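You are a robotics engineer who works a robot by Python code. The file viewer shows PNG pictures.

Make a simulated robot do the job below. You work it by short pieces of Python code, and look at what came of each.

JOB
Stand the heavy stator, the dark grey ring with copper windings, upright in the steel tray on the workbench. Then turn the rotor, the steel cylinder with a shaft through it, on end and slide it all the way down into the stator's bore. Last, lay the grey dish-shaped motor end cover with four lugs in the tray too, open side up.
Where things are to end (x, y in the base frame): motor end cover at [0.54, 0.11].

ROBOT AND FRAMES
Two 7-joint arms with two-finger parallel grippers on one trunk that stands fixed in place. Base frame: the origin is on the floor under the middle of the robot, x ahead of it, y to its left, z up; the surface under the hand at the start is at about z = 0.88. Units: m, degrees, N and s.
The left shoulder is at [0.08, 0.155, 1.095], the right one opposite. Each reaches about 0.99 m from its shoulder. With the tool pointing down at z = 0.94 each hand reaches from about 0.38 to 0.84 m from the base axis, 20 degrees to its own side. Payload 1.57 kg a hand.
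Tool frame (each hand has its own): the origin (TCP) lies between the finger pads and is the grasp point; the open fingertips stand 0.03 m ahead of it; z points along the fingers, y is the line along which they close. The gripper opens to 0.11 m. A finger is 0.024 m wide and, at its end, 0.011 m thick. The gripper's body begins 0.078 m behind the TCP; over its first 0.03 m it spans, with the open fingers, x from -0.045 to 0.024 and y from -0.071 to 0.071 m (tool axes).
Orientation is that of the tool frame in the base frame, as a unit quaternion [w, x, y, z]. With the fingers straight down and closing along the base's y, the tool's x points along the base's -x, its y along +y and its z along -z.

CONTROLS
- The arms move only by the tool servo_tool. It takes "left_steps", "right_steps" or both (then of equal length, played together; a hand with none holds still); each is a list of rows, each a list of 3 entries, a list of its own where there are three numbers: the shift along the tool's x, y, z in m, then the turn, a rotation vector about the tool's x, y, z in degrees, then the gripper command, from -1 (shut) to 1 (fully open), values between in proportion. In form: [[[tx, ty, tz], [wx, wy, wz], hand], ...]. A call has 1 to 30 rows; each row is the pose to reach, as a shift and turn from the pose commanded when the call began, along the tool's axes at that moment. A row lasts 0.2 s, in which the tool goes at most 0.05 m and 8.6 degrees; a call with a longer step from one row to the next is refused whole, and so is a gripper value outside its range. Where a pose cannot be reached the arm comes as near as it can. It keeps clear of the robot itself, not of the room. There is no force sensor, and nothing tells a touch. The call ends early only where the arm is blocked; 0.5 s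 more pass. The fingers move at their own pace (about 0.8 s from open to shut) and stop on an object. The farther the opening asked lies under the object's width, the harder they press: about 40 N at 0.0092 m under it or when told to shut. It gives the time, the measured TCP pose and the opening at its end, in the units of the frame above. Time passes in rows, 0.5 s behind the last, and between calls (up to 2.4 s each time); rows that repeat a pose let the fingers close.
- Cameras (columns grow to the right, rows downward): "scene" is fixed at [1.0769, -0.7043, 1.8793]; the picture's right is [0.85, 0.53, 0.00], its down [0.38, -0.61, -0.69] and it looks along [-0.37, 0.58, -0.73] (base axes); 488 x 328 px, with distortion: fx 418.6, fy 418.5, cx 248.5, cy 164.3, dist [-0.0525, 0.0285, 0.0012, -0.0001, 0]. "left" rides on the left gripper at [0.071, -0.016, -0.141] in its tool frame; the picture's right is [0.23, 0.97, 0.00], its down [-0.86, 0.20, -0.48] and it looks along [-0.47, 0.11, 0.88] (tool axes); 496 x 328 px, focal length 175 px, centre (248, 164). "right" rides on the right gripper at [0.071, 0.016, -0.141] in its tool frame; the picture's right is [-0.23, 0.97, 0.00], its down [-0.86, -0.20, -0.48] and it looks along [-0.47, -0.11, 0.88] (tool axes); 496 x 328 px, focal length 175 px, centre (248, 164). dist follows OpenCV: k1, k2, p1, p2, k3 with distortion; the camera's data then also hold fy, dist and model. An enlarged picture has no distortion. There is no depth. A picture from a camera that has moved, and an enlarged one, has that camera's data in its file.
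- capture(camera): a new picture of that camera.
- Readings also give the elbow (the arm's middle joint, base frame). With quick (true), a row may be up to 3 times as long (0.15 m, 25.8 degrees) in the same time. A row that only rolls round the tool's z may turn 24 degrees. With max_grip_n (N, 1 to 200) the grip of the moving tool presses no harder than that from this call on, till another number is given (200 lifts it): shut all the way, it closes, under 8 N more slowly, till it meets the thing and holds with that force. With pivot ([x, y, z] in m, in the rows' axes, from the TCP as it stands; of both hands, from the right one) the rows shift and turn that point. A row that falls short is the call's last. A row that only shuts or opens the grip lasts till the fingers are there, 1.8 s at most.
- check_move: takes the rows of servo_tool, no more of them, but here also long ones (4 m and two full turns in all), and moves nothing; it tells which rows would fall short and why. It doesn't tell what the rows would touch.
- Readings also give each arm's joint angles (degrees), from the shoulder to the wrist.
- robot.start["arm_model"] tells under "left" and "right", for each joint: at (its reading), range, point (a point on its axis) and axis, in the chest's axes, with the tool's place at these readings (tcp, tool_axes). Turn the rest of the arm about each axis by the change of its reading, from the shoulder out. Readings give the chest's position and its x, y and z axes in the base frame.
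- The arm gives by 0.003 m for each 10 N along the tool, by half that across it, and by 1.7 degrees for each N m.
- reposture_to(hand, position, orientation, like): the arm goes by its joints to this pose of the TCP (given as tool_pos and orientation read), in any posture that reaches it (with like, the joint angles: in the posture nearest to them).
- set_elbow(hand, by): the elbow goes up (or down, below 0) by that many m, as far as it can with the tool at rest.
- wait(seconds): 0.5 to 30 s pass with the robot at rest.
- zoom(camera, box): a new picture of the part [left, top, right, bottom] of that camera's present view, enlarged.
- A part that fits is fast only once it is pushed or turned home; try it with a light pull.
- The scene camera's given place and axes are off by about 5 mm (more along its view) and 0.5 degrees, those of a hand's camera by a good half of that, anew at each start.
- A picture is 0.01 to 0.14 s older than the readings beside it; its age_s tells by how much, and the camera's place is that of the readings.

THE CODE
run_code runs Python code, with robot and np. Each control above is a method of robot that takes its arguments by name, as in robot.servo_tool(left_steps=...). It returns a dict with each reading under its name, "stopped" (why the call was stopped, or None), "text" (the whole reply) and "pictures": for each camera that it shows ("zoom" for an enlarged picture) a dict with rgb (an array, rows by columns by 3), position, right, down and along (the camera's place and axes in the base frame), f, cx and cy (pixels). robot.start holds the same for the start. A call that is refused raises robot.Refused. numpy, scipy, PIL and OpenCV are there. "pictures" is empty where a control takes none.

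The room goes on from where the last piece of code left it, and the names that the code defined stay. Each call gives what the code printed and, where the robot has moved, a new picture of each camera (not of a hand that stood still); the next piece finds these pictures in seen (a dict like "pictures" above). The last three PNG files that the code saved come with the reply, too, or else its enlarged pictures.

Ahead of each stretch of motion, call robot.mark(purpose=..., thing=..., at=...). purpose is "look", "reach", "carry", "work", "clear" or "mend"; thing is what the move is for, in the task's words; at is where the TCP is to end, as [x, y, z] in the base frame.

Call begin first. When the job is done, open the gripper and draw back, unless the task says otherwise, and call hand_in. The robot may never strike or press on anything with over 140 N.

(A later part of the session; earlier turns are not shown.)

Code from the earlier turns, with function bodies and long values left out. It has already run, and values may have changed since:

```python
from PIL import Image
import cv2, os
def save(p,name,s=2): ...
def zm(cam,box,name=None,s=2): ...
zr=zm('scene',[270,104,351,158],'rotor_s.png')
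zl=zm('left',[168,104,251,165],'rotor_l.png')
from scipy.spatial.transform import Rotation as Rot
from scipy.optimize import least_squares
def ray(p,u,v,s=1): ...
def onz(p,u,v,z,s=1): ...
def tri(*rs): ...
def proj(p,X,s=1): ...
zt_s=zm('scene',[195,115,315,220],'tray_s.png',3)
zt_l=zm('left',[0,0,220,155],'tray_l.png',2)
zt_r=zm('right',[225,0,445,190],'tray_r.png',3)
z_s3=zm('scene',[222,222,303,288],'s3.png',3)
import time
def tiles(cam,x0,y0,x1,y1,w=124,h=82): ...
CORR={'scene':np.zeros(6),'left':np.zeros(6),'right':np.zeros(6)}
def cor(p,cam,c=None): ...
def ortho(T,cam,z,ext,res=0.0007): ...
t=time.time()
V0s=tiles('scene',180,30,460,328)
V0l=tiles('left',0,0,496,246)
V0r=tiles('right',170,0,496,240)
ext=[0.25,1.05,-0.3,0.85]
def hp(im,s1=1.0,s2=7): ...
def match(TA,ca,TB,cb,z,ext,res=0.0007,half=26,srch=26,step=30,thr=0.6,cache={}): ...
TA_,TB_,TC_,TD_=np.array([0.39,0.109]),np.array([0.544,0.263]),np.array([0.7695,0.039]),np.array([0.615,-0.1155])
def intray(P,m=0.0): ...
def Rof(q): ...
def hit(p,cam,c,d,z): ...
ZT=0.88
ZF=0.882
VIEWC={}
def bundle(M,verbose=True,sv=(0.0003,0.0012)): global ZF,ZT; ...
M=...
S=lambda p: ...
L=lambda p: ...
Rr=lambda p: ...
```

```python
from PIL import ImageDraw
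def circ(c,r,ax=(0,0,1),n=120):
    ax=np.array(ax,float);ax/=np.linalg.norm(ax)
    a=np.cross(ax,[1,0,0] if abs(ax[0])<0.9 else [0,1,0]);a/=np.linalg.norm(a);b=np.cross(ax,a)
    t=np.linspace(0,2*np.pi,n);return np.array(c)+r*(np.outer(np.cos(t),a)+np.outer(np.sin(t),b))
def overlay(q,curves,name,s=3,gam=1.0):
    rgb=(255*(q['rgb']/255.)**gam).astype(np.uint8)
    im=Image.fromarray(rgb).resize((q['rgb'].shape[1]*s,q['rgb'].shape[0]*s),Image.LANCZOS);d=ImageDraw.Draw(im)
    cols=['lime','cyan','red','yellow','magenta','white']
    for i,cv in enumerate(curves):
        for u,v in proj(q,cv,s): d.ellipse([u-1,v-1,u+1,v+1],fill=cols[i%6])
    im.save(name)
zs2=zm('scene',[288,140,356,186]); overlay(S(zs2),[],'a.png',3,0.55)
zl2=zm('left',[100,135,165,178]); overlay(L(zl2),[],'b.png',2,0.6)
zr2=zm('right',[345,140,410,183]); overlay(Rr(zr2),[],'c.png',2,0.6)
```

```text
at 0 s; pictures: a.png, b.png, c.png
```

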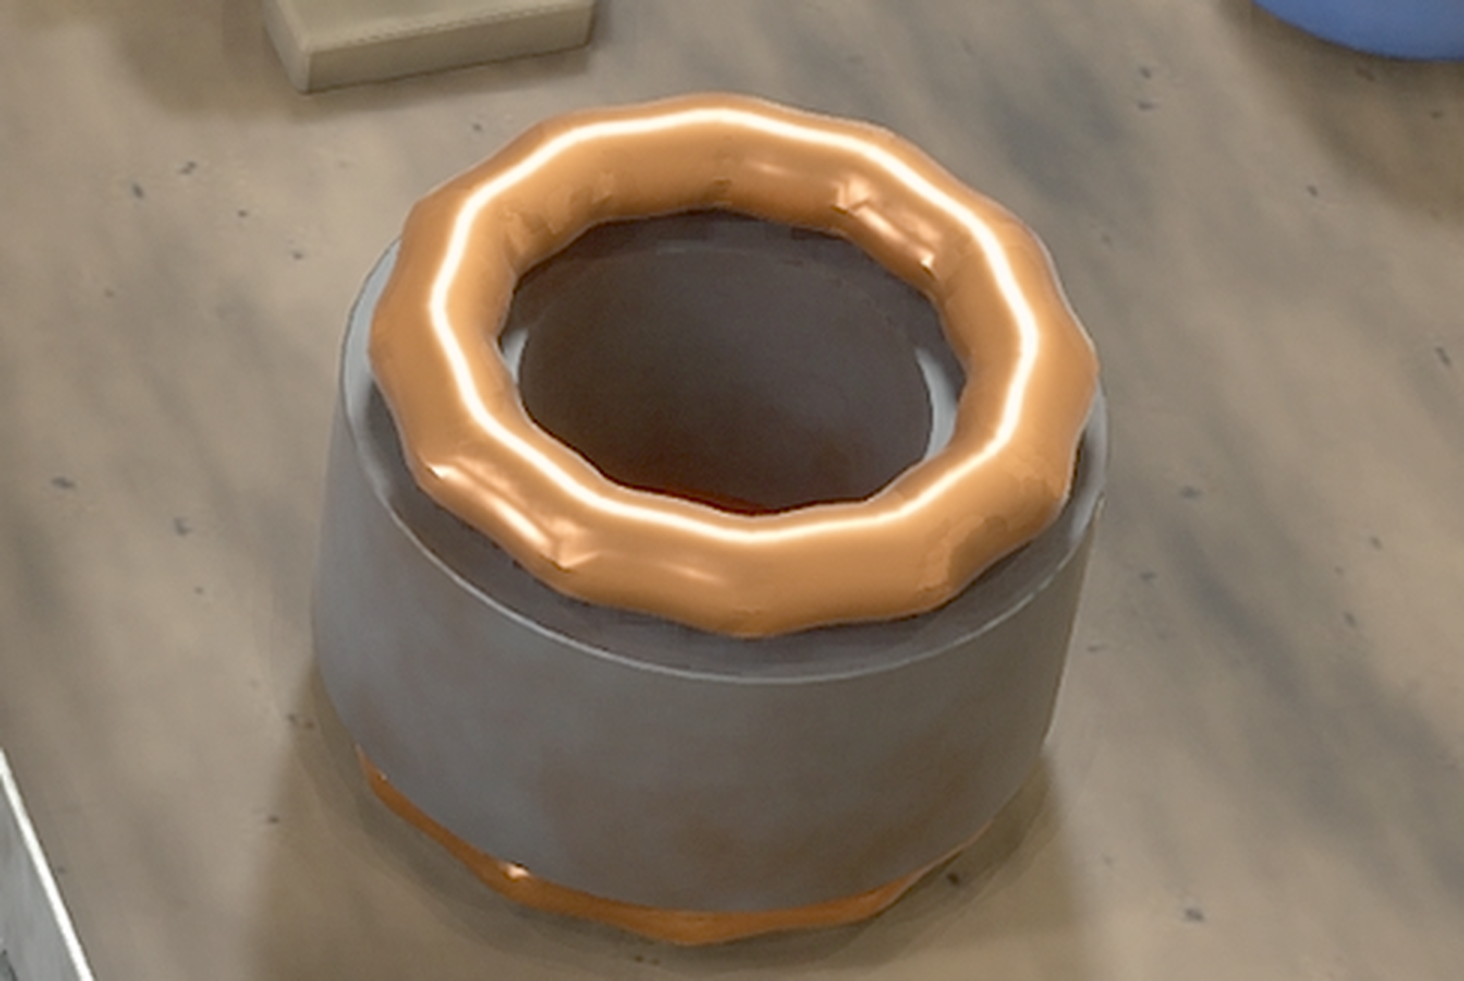

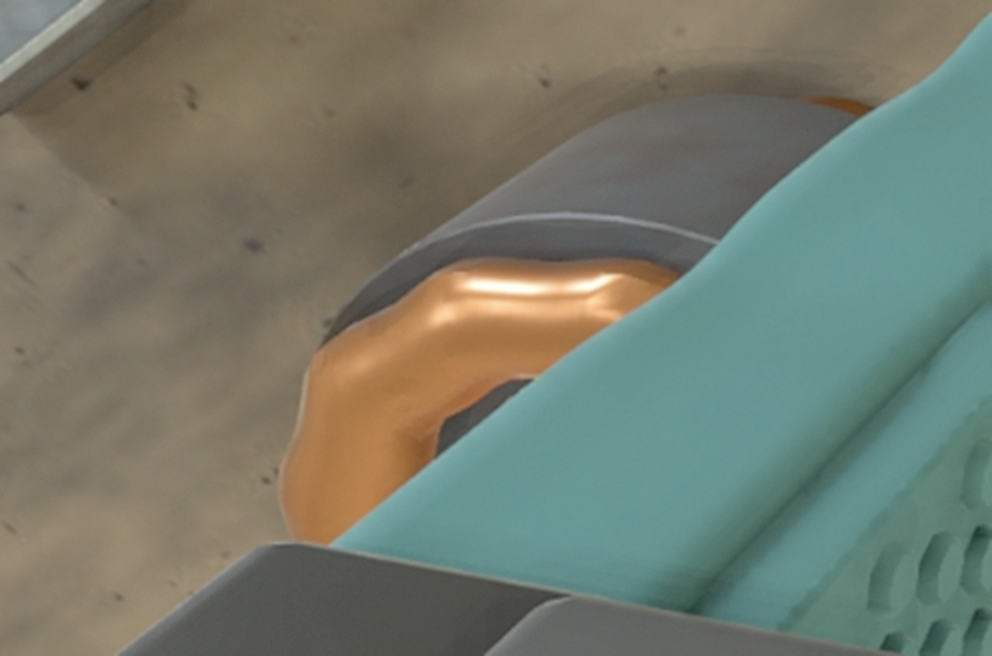

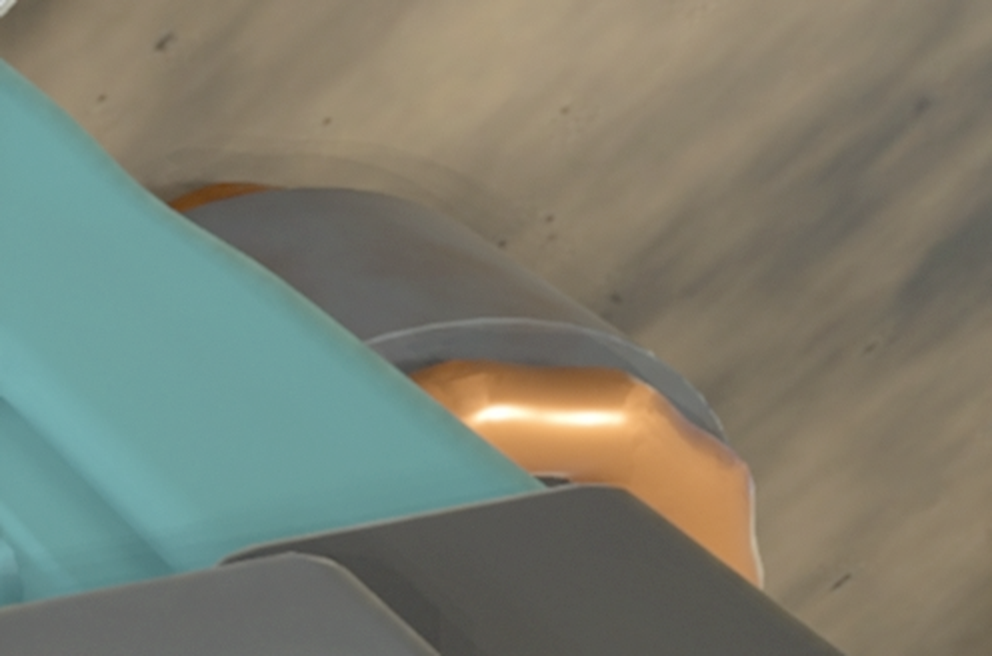

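```python
def rad(q,pts,s,c,z): return np.array([np.linalg.norm(onz(q,u,v,z,s)[:2]-c) for u,v in pts])
top=[(S(zs2),3,[(341,370),(360,290),(385,505),(480,596),(600,654),(760,680),(900,661),(1030,594),(1098,500),(1109,430)]),
     (L(zl2),2,[(340,315),(420,246),(560,215),(700,235)]),(Rr(zr2),2,[(380,339),(500,320),(620,340),(715,415)])]
bot=[(S(zs2),3,[(318,665),(365,755),(450,831),(560,885),(700,911),(840,898),(950,855),(1030,775)]),(L(zl2),2,[(620,115),(720,95),(820,104)]),(Rr(zr2),2,[(200,207),(300,188),(400,198)])]
bore=[(S(zs2),3,[(520,375),(530,330),(600,266),(700,246),(800,262),(880,305),(920,355),(932,415),(925,455)])]
def f(x):
    c=x[:2];r=[]
    for q,s,p in top:r+=list(rad(q,p,s,c,x[2])-x[4])
    for q,s,p in bot:r+=list(rad(q,p,s,c,x[3])-x[4])
    for q,s,p in bore:r+=list(rad(q,p,s,c,x[2])-x[5])
    return np.array(r)*1000
s=least_squares(f,[0.78,0.19,0.95,0.89,0.055,0.03]);print(s.x,s.fun.round(1));st=s.x
c=st[:2]
overlay(S(zs2),[circ([*c,st[2]],st[4]),circ([*c,st[3]],st[4]),circ([*c,st[2]],st[5]),circ([*c,st[2]+0.016],0.0425)],'a.png',3,0.55)
# rotor
P0=np.array([0.6299,0.2758,0.9075]);P1=np.array([0.7304,0.3756,0.9070]);u=(P1-P0)/np.linalg.norm(P1-P0);print(np.linalg.norm(P1-P0),u)
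def rotor_curves(P0,u,Ls=(0.020,0.028,0.080,0.088,0.1416),R=0.0285,R2=0.027,rs=0.006):
    return [circ(P0,rs,u,30),circ(P0+u*Ls[0],R2,u),circ(P0+u*Ls[1],R,u),circ(P0+u*Ls[2],R,u),circ(P0+u*Ls[3],R2,u),circ(P0+u*Ls[4],rs,u,30)]
overlay(S(zr),rotor_curves(P0,u),'b.png',3,0.7);overlay(L(zl),rotor_curves(P0,u),'c.png',3,0.7)
```

```text
[0.7869 0.1766 0.9441 0.8939 0.0553 0.0301] [ 0.  -0.1  0.3  0.5  0.6  0.4 -0.1 -0.4 -0.4 -0.5 -0.3 -0.1 -0.2  0.  -0.   0.2  0.2  0.1  0.   0.2  0.1  0.1 -0.  -0.1  0.4  0.2 -0.3 -0.4 -0.2
 -0.2 -0.1  0.  -0.6 -0.2  0.3  0.3  0.4  0.6  0.1 -0.6 -0.4]
0.14163523572896686 [ 0.7096  0.7046 -0.0035]
at 0 s; pictures: a.png, b.png, c.png
```

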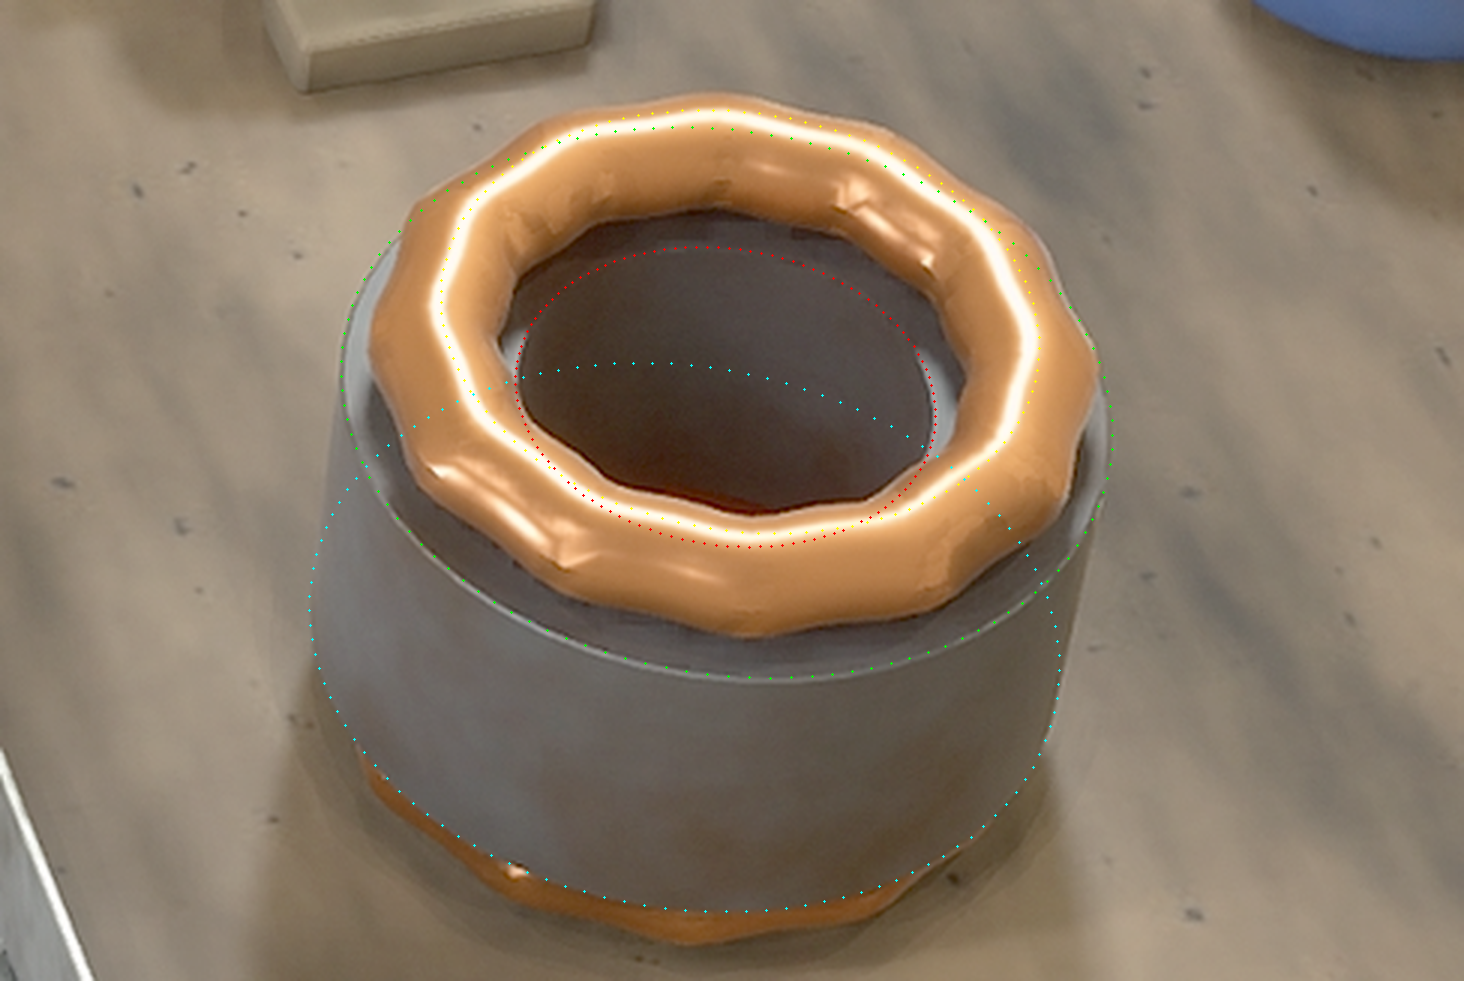

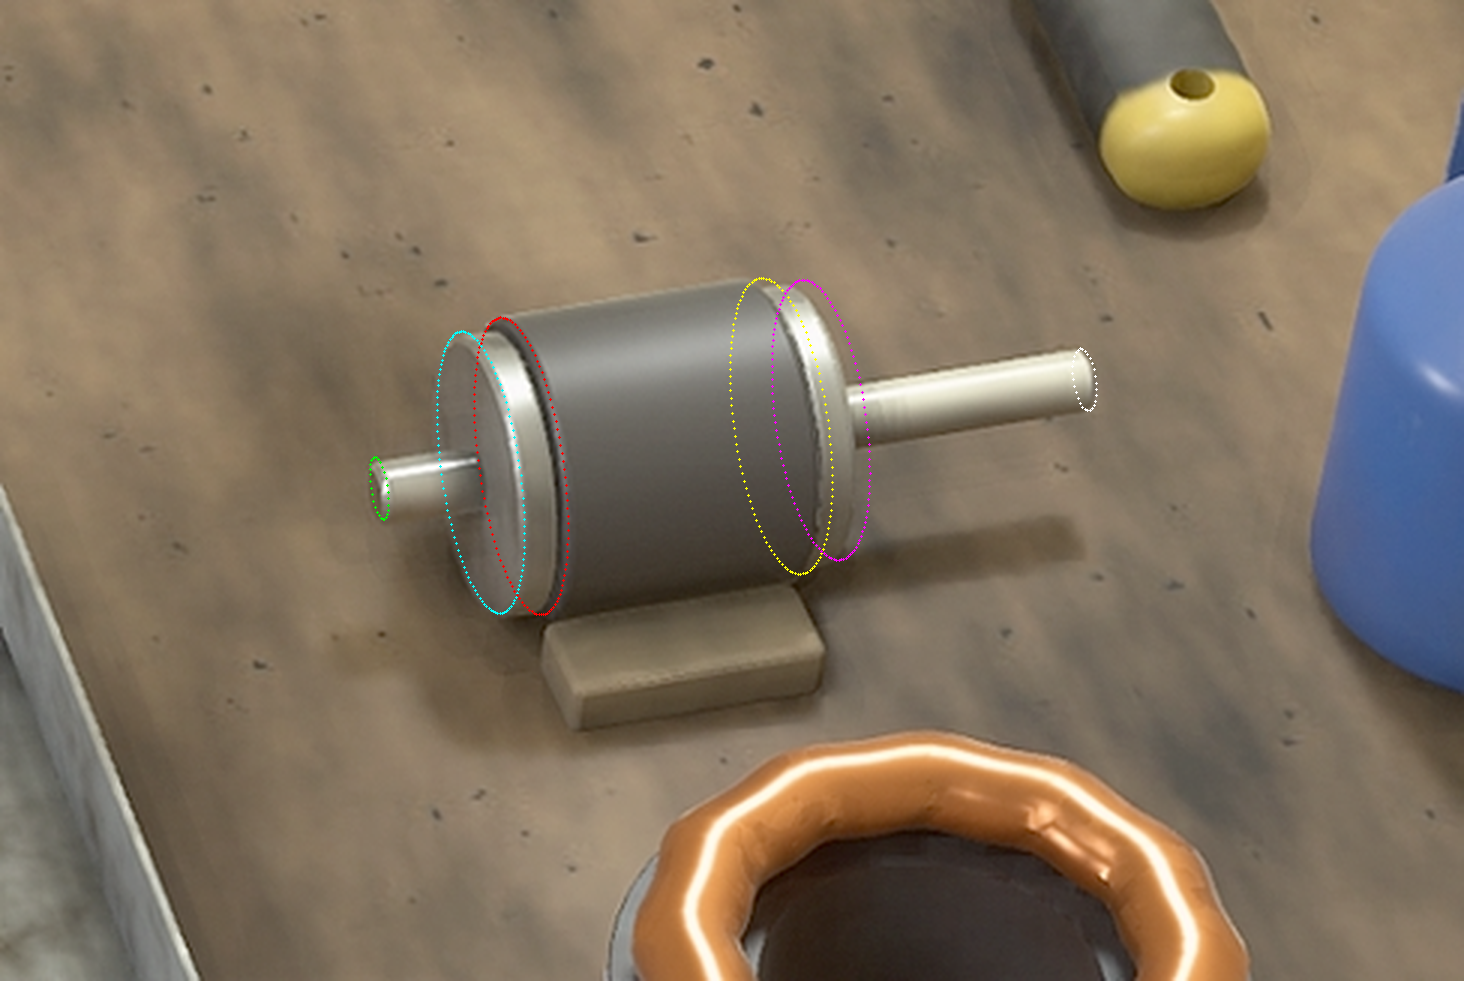

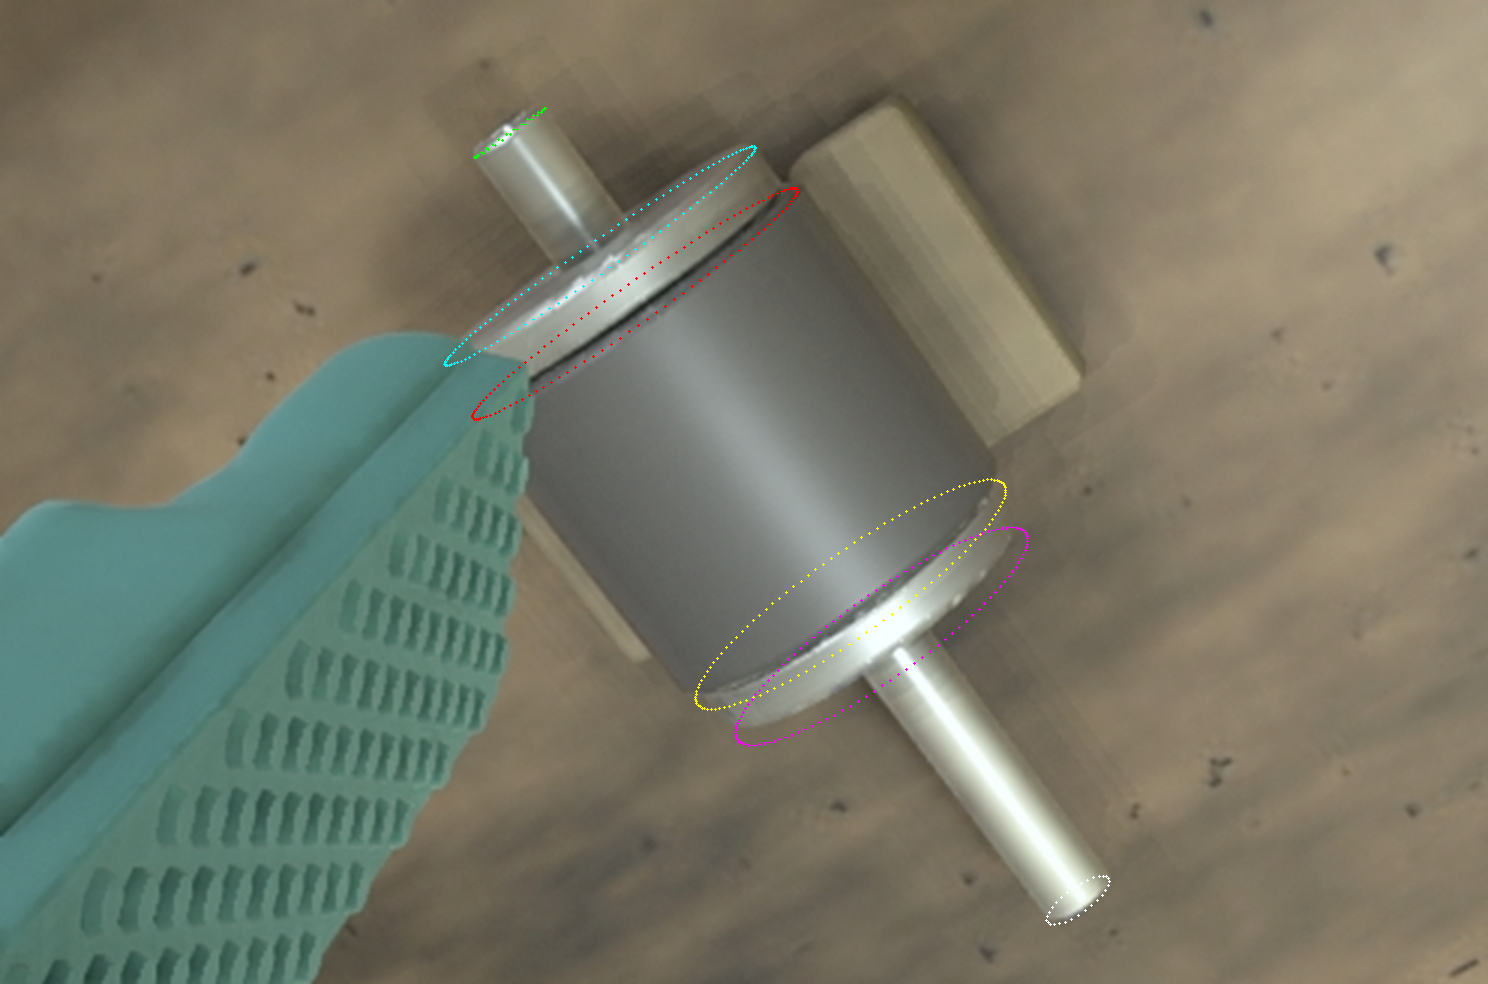

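```python
def quatR(q): return Rot.from_quat([q[1],q[2],q[3],q[0]]).as_matrix()
def pose(r,h): return np.array(r[h+'_tool_pos'],float),quatR(r[h+'_orientation'])
def boxpts(p,R,x,y,z,n=12):
    pts=[]
    for a in x:
        for b in y:
            pts+=[[a,b,t] for t in np.linspace(z[0],z[1],n)]
        for b in z:
            pts+=[[a,t,b] for t in np.linspace(y[0],y[1],n)]
    for a in y:
        for b in z: pts+=[[t,a,b] for t in np.linspace(x[0],x[1],n)]
    return p+np.array(pts)@R.T
def handcurves(p,R,op,h):
    sg=1 if h=='right' else -1
    return [boxpts(p,R,(-.012,.012),(op/2,op/2+.011),(-.078,.03)),boxpts(p,R,(-.012,.012),(-op/2-.011,-op/2),(-.078,.03)),boxpts(p,R,(-.045,.024),(-.071,.071),(-.108,-.078)),circ(p+R@[.071,sg*.016,-.141],0.004,n=20)]
zg=zm('scene',[125,45,275,155]);p,R=pose(robot.start,'right')
overlay(S(zg),handcurves(p,R,0.11,'right'),'a.png',3,0.7)
zg2=zm('scene',[265,0,365,68]);p,R=pose(robot.start,'left')
overlay(S(zg2),handcurves(p,R,0.11,'left'),'b.png',3,0.7)
zc_r=zm('right',[195,165,275,218]);overlay(Rr(zc_r),[],'c.png',3,0.7)
```

```text
at 0 s; pictures: a.png, b.png, c.png
```

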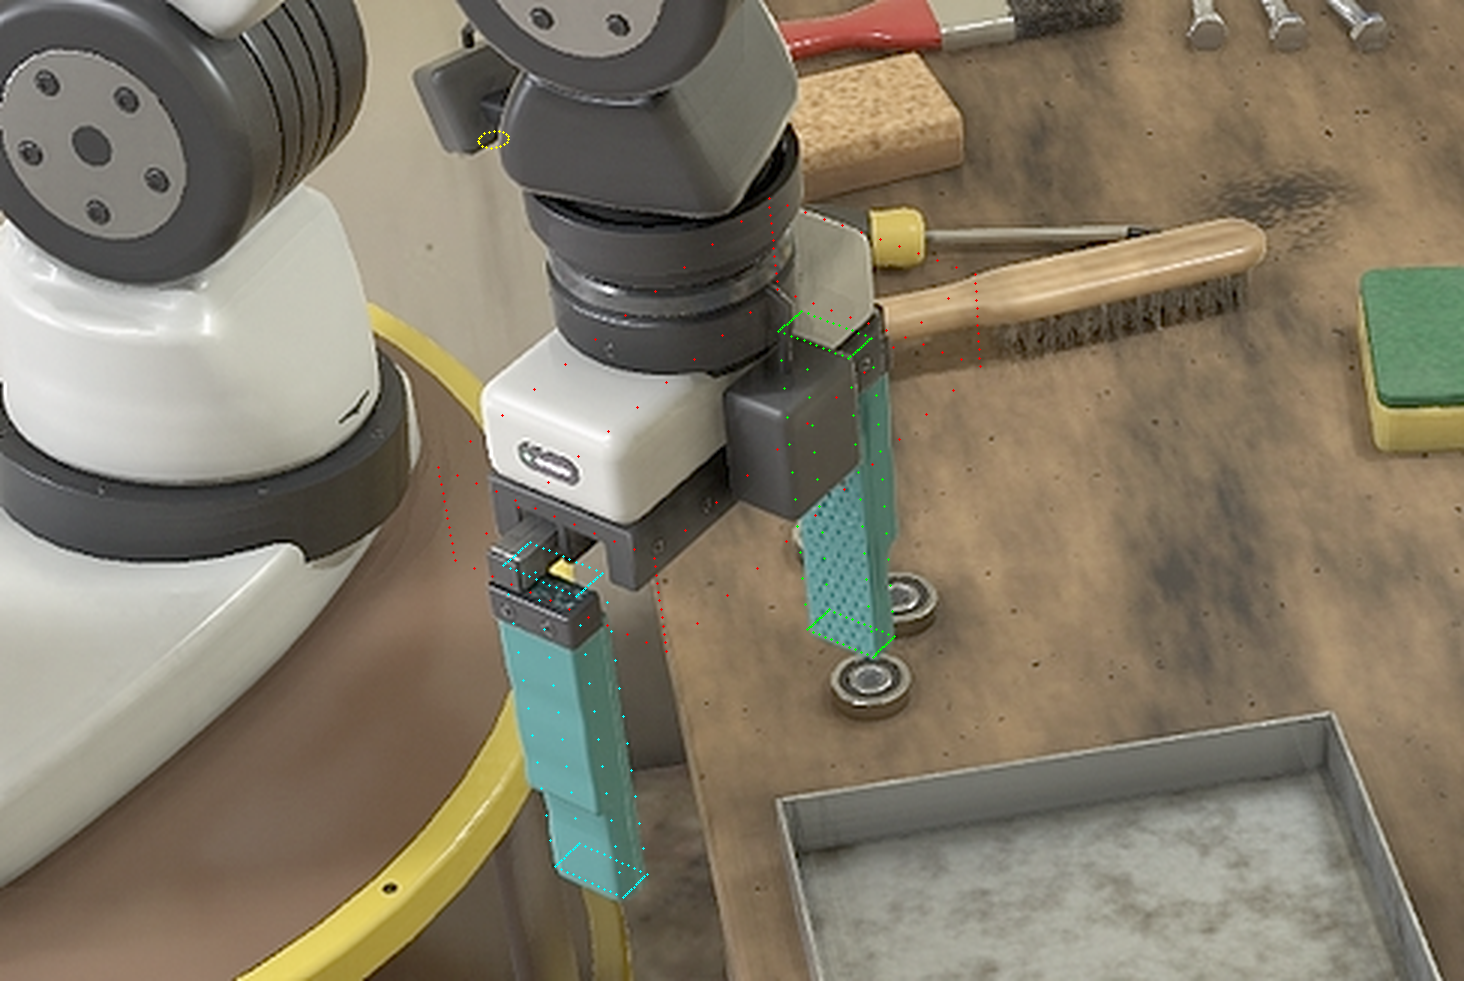

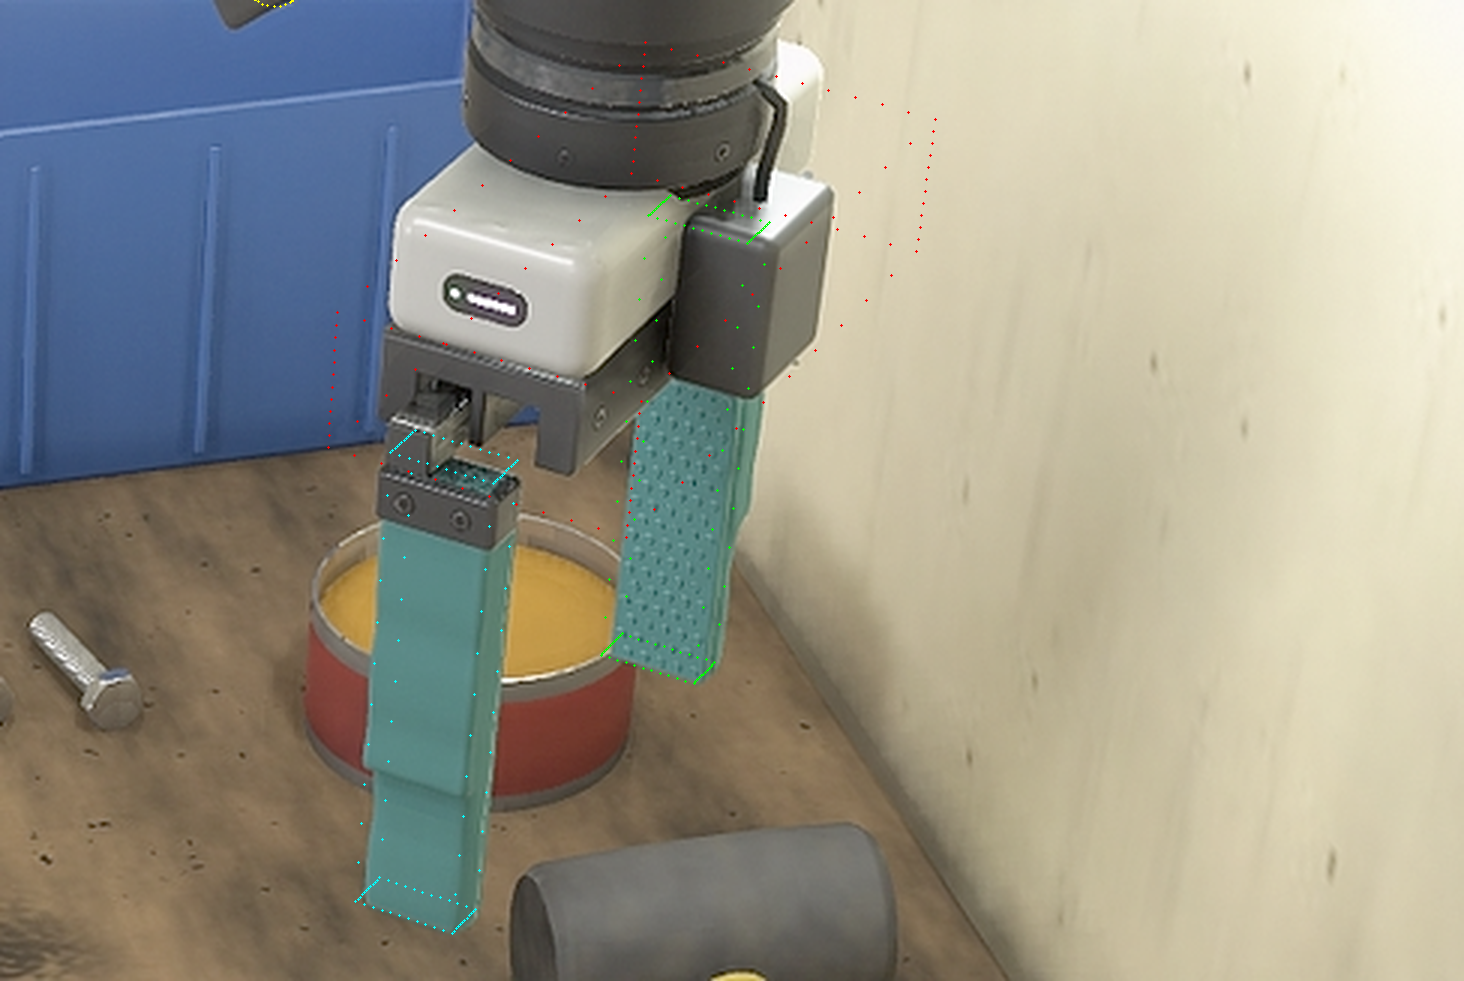

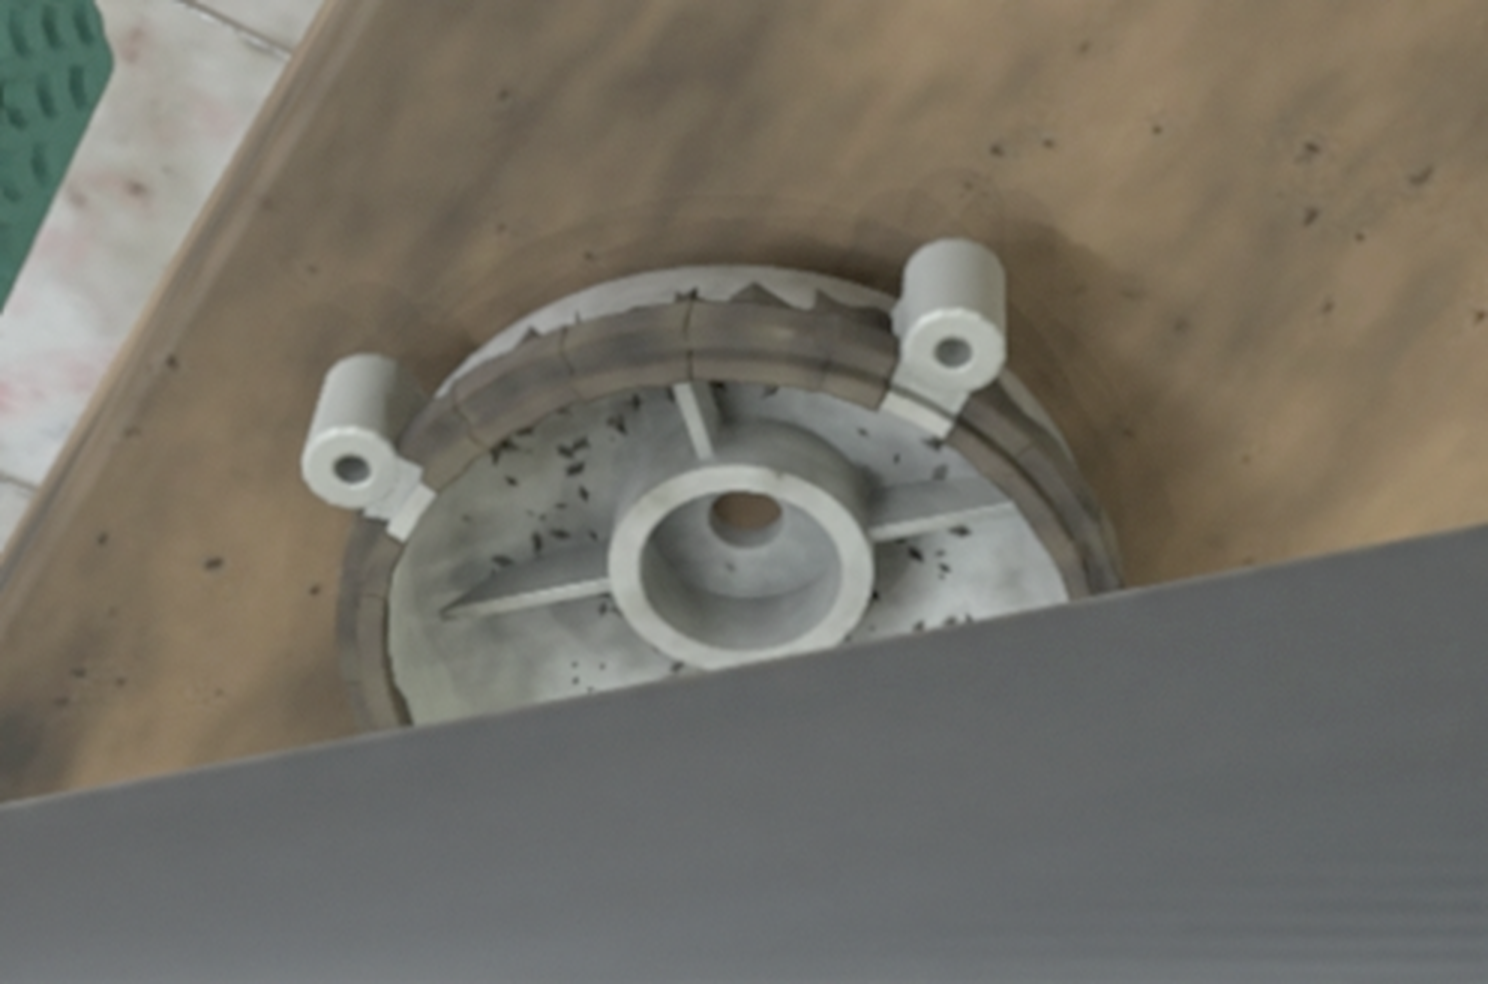

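```python
print(tri(ray(S(z_s3),631,135,3),ray(Rr(zc_r),952,352,3)),tri(ray(S(z_s3),347,521,3),ray(Rr(zc_r),350,467,3)))
hub=tri(ray(S(z_s3),719,505,3),ray(Rr(zc_r),741,567,3));print(hub)
zl_=tri(ray(S(z_s3),631,135,3),ray(Rr(zc_r),952,352,3))[0][2]
lugs=np.array([onz(S(z_s3),u_,v_,zl_,3) for u_,v_ in[(631,135),(1087,373),(815,785),(347,521)]]);print(lugs,lugs.mean(0),np.linalg.norm(lugs-lugs.mean(0),axis=1))
cc=lugs.mean(0)[:2];hz=hub[0][2]
cur=[circ([*cc,zl_+0.003],0.0545),circ([*cc,zl_+0.003],0.0595),circ([*cc,hz],0.0215),circ([*cc,hz],0.016),circ([*cc,ZT],0.05)]
overlay(S(z_s3),cur,'a.png',3,0.7);overlay(Rr(zc_r),cur,'b.png',3,0.7)
zo_s=zm('scene',[315,88,420,158]);zo_r=zm('right',[410,130,496,240])
overlay(S(zo_s),[circ([0.822,0.415,ZT],0.04),circ([0.822,0.415,ZT+0.08],0.04)],'c.png',3,0.7)
```

```text
(array([ 0.7436, -0.1422,  0.9158]), [0.0001, 0.0001]) (array([ 0.7433, -0.2375,  0.9156]), [0.0001, 0.0001])
(array([ 0.7913, -0.1898,  0.8958]), [0.0, 0.0])
[[ 0.7436 -0.1423  0.9158]
 [ 0.839  -0.1425  0.9158]
 [ 0.8386 -0.2381  0.9158]
 [ 0.7434 -0.2375  0.9158]] [ 0.7912 -0.1901  0.9158] [0.0674 0.0675 0.0675 0.0673]
at 0 s; pictures: a.png, b.png, c.png
```

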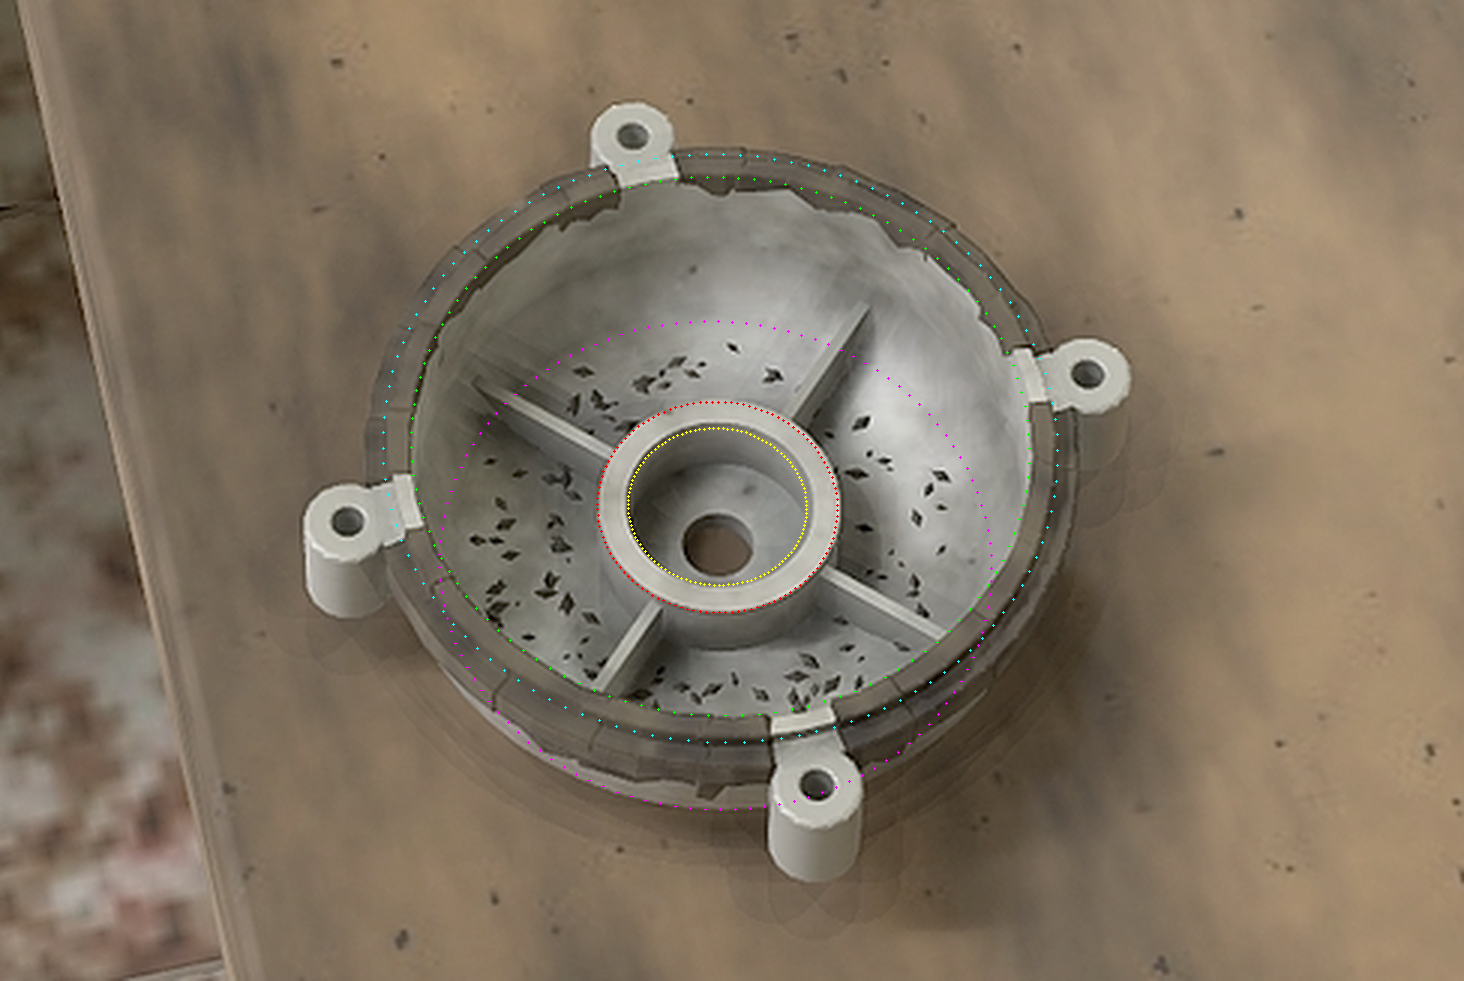

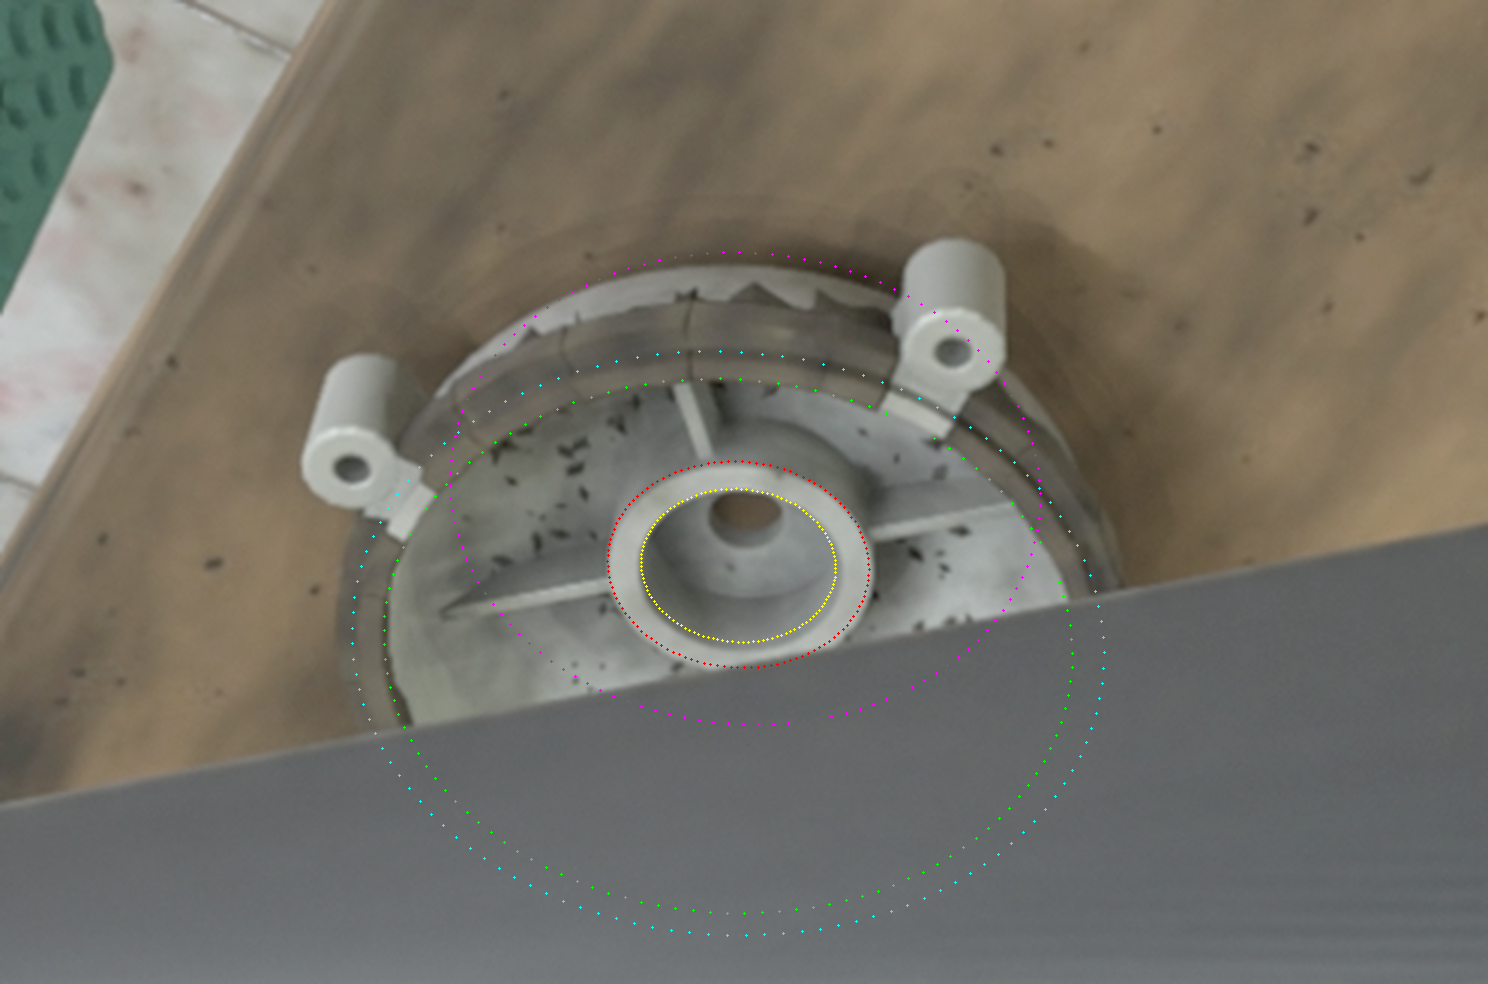

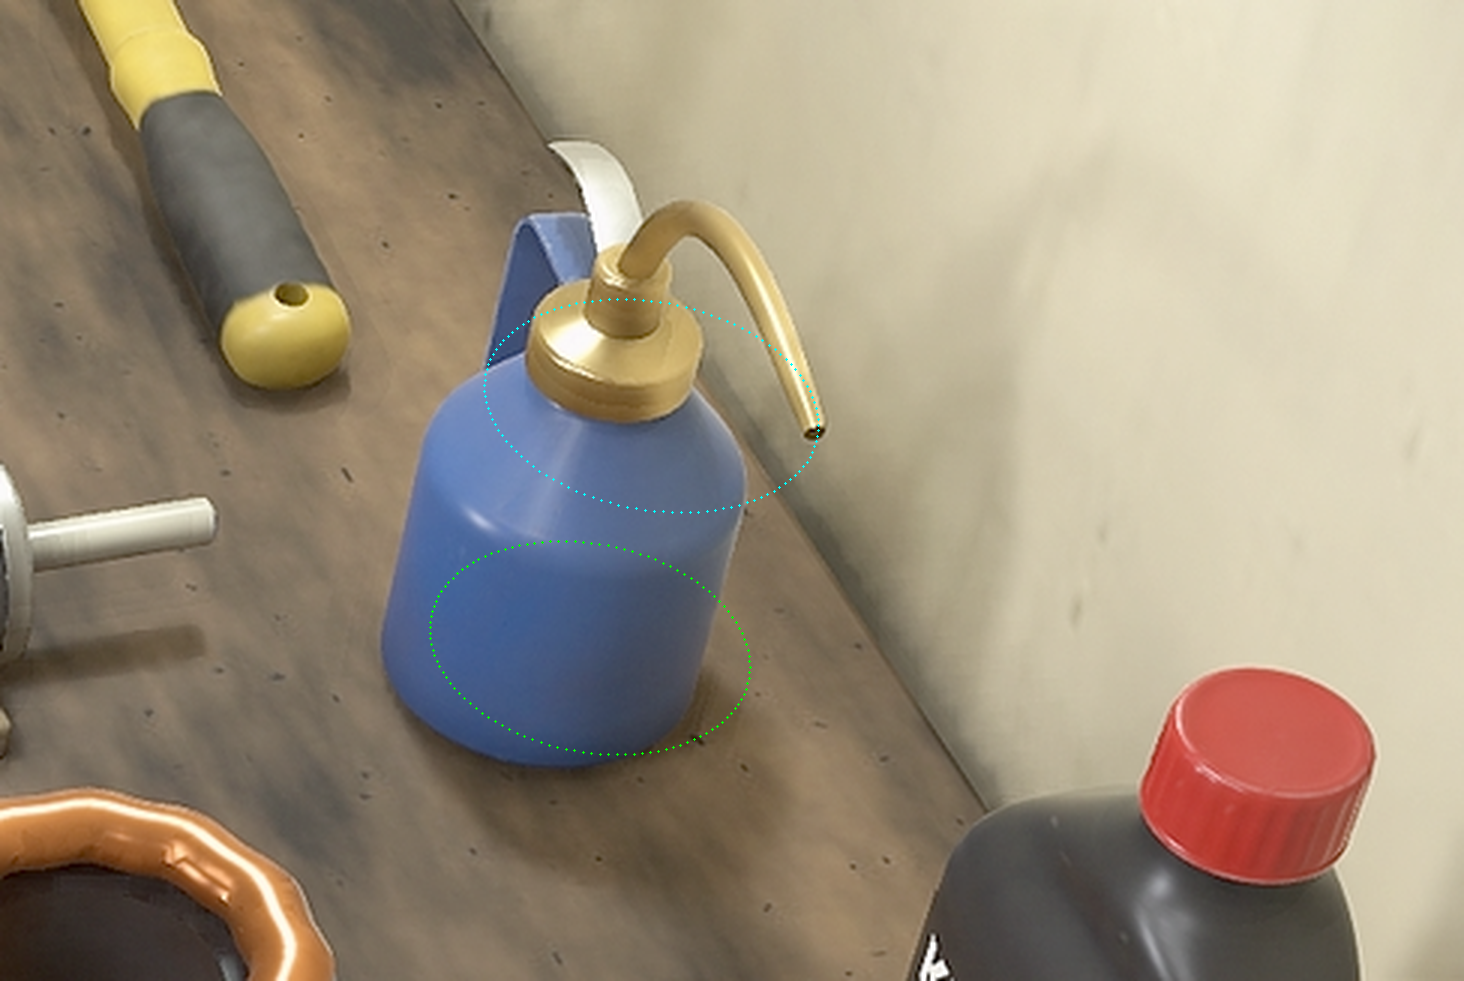

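```python
from scipy.spatial.transform import Slerp
from scipy.interpolate import BSpline
R0=np.diag([-1.,1,-1])
def Rz(a):return Rot.from_euler('z',a,degrees=True).as_matrix()
def Ry(a):return Rot.from_euler('y',a,degrees=True).as_matrix()
def ori(yaw,pitch=0):  # pitch>0: fingers swing from straight down to ahead
    return Rz(yaw)@Ry(-pitch)@R0
def G(w):return float(np.clip(2*w/0.11-1,-1,1))
CMD={h:list(pose(robot.start,h))+[1.0] for h in('left','right')}
LAST=robot.start
def rows_from(h,poses,start=None):
    p0,Ra=(CMD[h][0],CMD[h][1]) if start is None else start
    return [[(Ra.T@(np.array(p)-p0)).round(5).tolist(),Rot.from_matrix(Ra.T@R).as_rotvec(degrees=True).round(3).tolist(),float(g)] for p,R,g in poses]
def bez(P,t):
    P=[np.array(p,float) for p in P]
    while len(P)>1:P=[a*(1-t)+b*t for a,b in zip(P[:-1],P[1:])]
    return P[0]
def ease(n,a=0.25,b=0.35):
    t=(np.arange(n)+0.5)/n;v=np.minimum(1,np.minimum(t/a,(1-t)/b));s=np.cumsum(v);return s/s[-1]
def sm(t,a=0,b=1):
    t=np.clip((t-a)/(b-a),0,1);return t*t*(3-2*t)
def spline(P):
    P=np.array(P,float);k=min(2,len(P)-1);n=len(P)
    kn=np.r_[[0]*k,np.linspace(0,1,n-k+1),[1]*k];b=BSpline(kn,P,k)
    tt=np.linspace(0,1,600);Q=b(tt);s=np.r_[0,np.cumsum(np.linalg.norm(np.diff(Q[:,:3],axis=0),axis=1))]
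    return lambda x:np.array([np.interp(x*s[-1],s,Q[:,i]) for i in range(Q.shape[1])])
def path(h,P,R1,g1,n,rot=(0,0.8),gr=(0,0.6),e=(0.25,0.35)):
    p0,Ra,g0=CMD[h];f=spline([p0]+list(P));sl=Slerp([0,1],Rot.from_matrix([Ra,R1]))
    return [(f(s),sl(sm(s,*rot)).as_matrix(),g0+(g1-g0)*sm(s,*gr)) for s in ease(n,*e)]
def steps(h,poses):
    p,R=CMD[h][:2];a=b=0
    for q,Q,g in poses:
        a=max(a,np.linalg.norm(q-p));b=max(b,np.degrees(Rot.from_matrix(R.T@Q).magnitude()));p,R=q,Q
    return round(a,4),round(b,2)
def report(r,hs=('left','right')):
    print('t',r.get('time'),'stopped',r['stopped'])
    for h in hs:
        p,R=pose(r,h)
        print(h,p,'err mm',((p-CMD[h][0])*1000).round(1),'rot',Rot.from_matrix(R@CMD[h][1].T).as_rotvec(degrees=True).round(2),'open',r[h+'_opening'],r[h+'_joint angles'],r[h+'_elbow'])
def go(left=None,right=None,**kw):
    global LAST
    a={}
    if left is not None:a['left_steps']=rows_from('left',left)
    if right is not None:a['right_steps']=rows_from('right',right)
    r=robot.servo_tool(**a,**kw);LAST=r
    for h,ps in(('left',left),('right',right)):
        if ps is not None:CMD[h]=[np.array(ps[-1][0],float),ps[-1][1],ps[-1][2]]
    report(r,[h for h,ps in(('left',left),('right',right)) if ps is not None])
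    if r['stopped']:print(r['text'])
    return r
def check(left=None,right=None):
    a={}
    if left is not None:a['left_steps']=rows_from('left',left)
    if right is not None:a['right_steps']=rows_from('right',right)
    r=robot.check_move(**a);print(r['text']);return r
SC=np.array([0.7869,0.1766]);ST=np.array([0.6645,0.0297]);YAW=20
Rs=ori(YAW);off=Rs[:,1]*0.0413
gs=np.r_[SC,0.932]+off; ps=np.r_[ST,0.934]+off
ur=np.array([0.7096,0.7046,0]);yr=np.degrees(np.arctan2(ur[1],ur[0]))
gr_=P0+ur*0.104+[0,0,0.008]
up=np.array([0,0,1.])
for tilt in(15,20,25):
    seq=[(gs+up*.1,Rs,0),(gs,Rs,0),(gs+up*.05,Rs,0),(ps+up*.05,Rs,0),(ps,Rs,0),(ps+up*.1,Rs,0),(gr_+up*.1,ori(yr,-tilt),0),(gr_,ori(yr,-tilt),0),(gr_+up*.1-ur*.05,ori(30,10),0),(np.array([.665,.16,1.08]),ori(5,45),0),(np.r_[ST,1.08],ori(-12,90-tilt),0),(np.r_[ST,0.985],ori(-12,90-tilt),0)]
    print(tilt);r=check(left=seq)
print(r.keys())
```

```text
15
every row is in reach
20
every row is in reach
25
left hand would fall short: row 7, 8 (row 7: joint 6 at its end (1 is at the shoulder); short by 0.016 m and 2.0 degrees; another posture of the arm reaches the last pose)
dict_keys(['stopped', 'text', 'left hand would fall short', 'pictures'])
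at 0 s; pictures: scene
```

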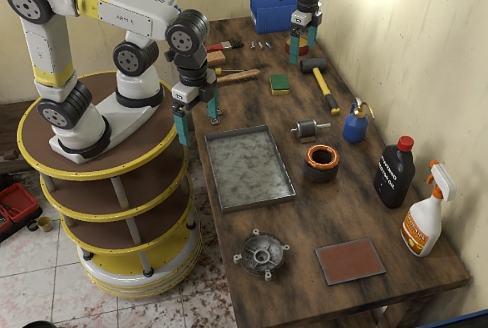

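```python
robot.mark(purpose='reach',thing='stator',at=gs.tolist())
n=18
pl=path('left',[gs+[-0.02,0.02,0.17],gs+up*0.11,gs+up*0.06,gs],Rs,G(0.052),n,rot=(0,0.65),gr=(0,0.4),e=(0.2,0.5))
prr=path('right',[np.array([0.60,-0.21,1.13])],ori(0),G(0.036),8,gr=(0,1))
prr+= [prr[-1]]*(n-8)
print(steps('left',pl),steps('right',prr))
for p,R,g in pl:print(p-gs,round(g,2))
r=go(left=pl,right=prr)
```

```text
(np.float64(0.034), np.float64(3.89)) (np.float64(0.0261), np.float64(0.04))
[-0.1779  0.1691  0.2338] 1.0
[-0.168   0.1597  0.2297] 0.96
[-0.1516  0.1442  0.2229] 0.82
[-0.1286  0.1225  0.213 ] 0.51
[-0.1051  0.1003  0.2025] 0.19
[-0.0818  0.0782  0.1913] -0.03
[-0.0587  0.0564  0.1793] -0.05
[-0.0361  0.0349  0.1657] -0.05
[-0.015   0.0148  0.1482] -0.05
[-0.0044  0.0044  0.1203] -0.05
[-0.0002  0.0002  0.0926] -0.05
[ 0.    -0.     0.068] -0.05
[-0.     -0.      0.0472] -0.05
[0.     0.     0.0302] -0.05
[0.    0.    0.017] -0.05
[0.     0.     0.0076] -0.05
[0.     0.     0.0019] -0.05
[0. 0. 0.] -0.05
t 4.8 stopped None
left [0.7703 0.2145 0.9324] err mm [-2.5 -0.9  0.4] rot [0.23 0.04 0.04] open 0.0517 [1.5, 57.0, -5.2, 54.4, -5.3, 68.0, 17.7] [0.4267, 0.1981, 1.2692]
right [ 0.5973 -0.21    1.1308] err mm [-2.7  0.   0.8] rot [0. 0. 0.] open 0.0364 [-2.7, 20.1, -5.0, 87.6, -7.8, 72.1, 0.3] [0.2511, -0.2067, 1.4454]
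at 5 s; pictures: scene, right, left
```

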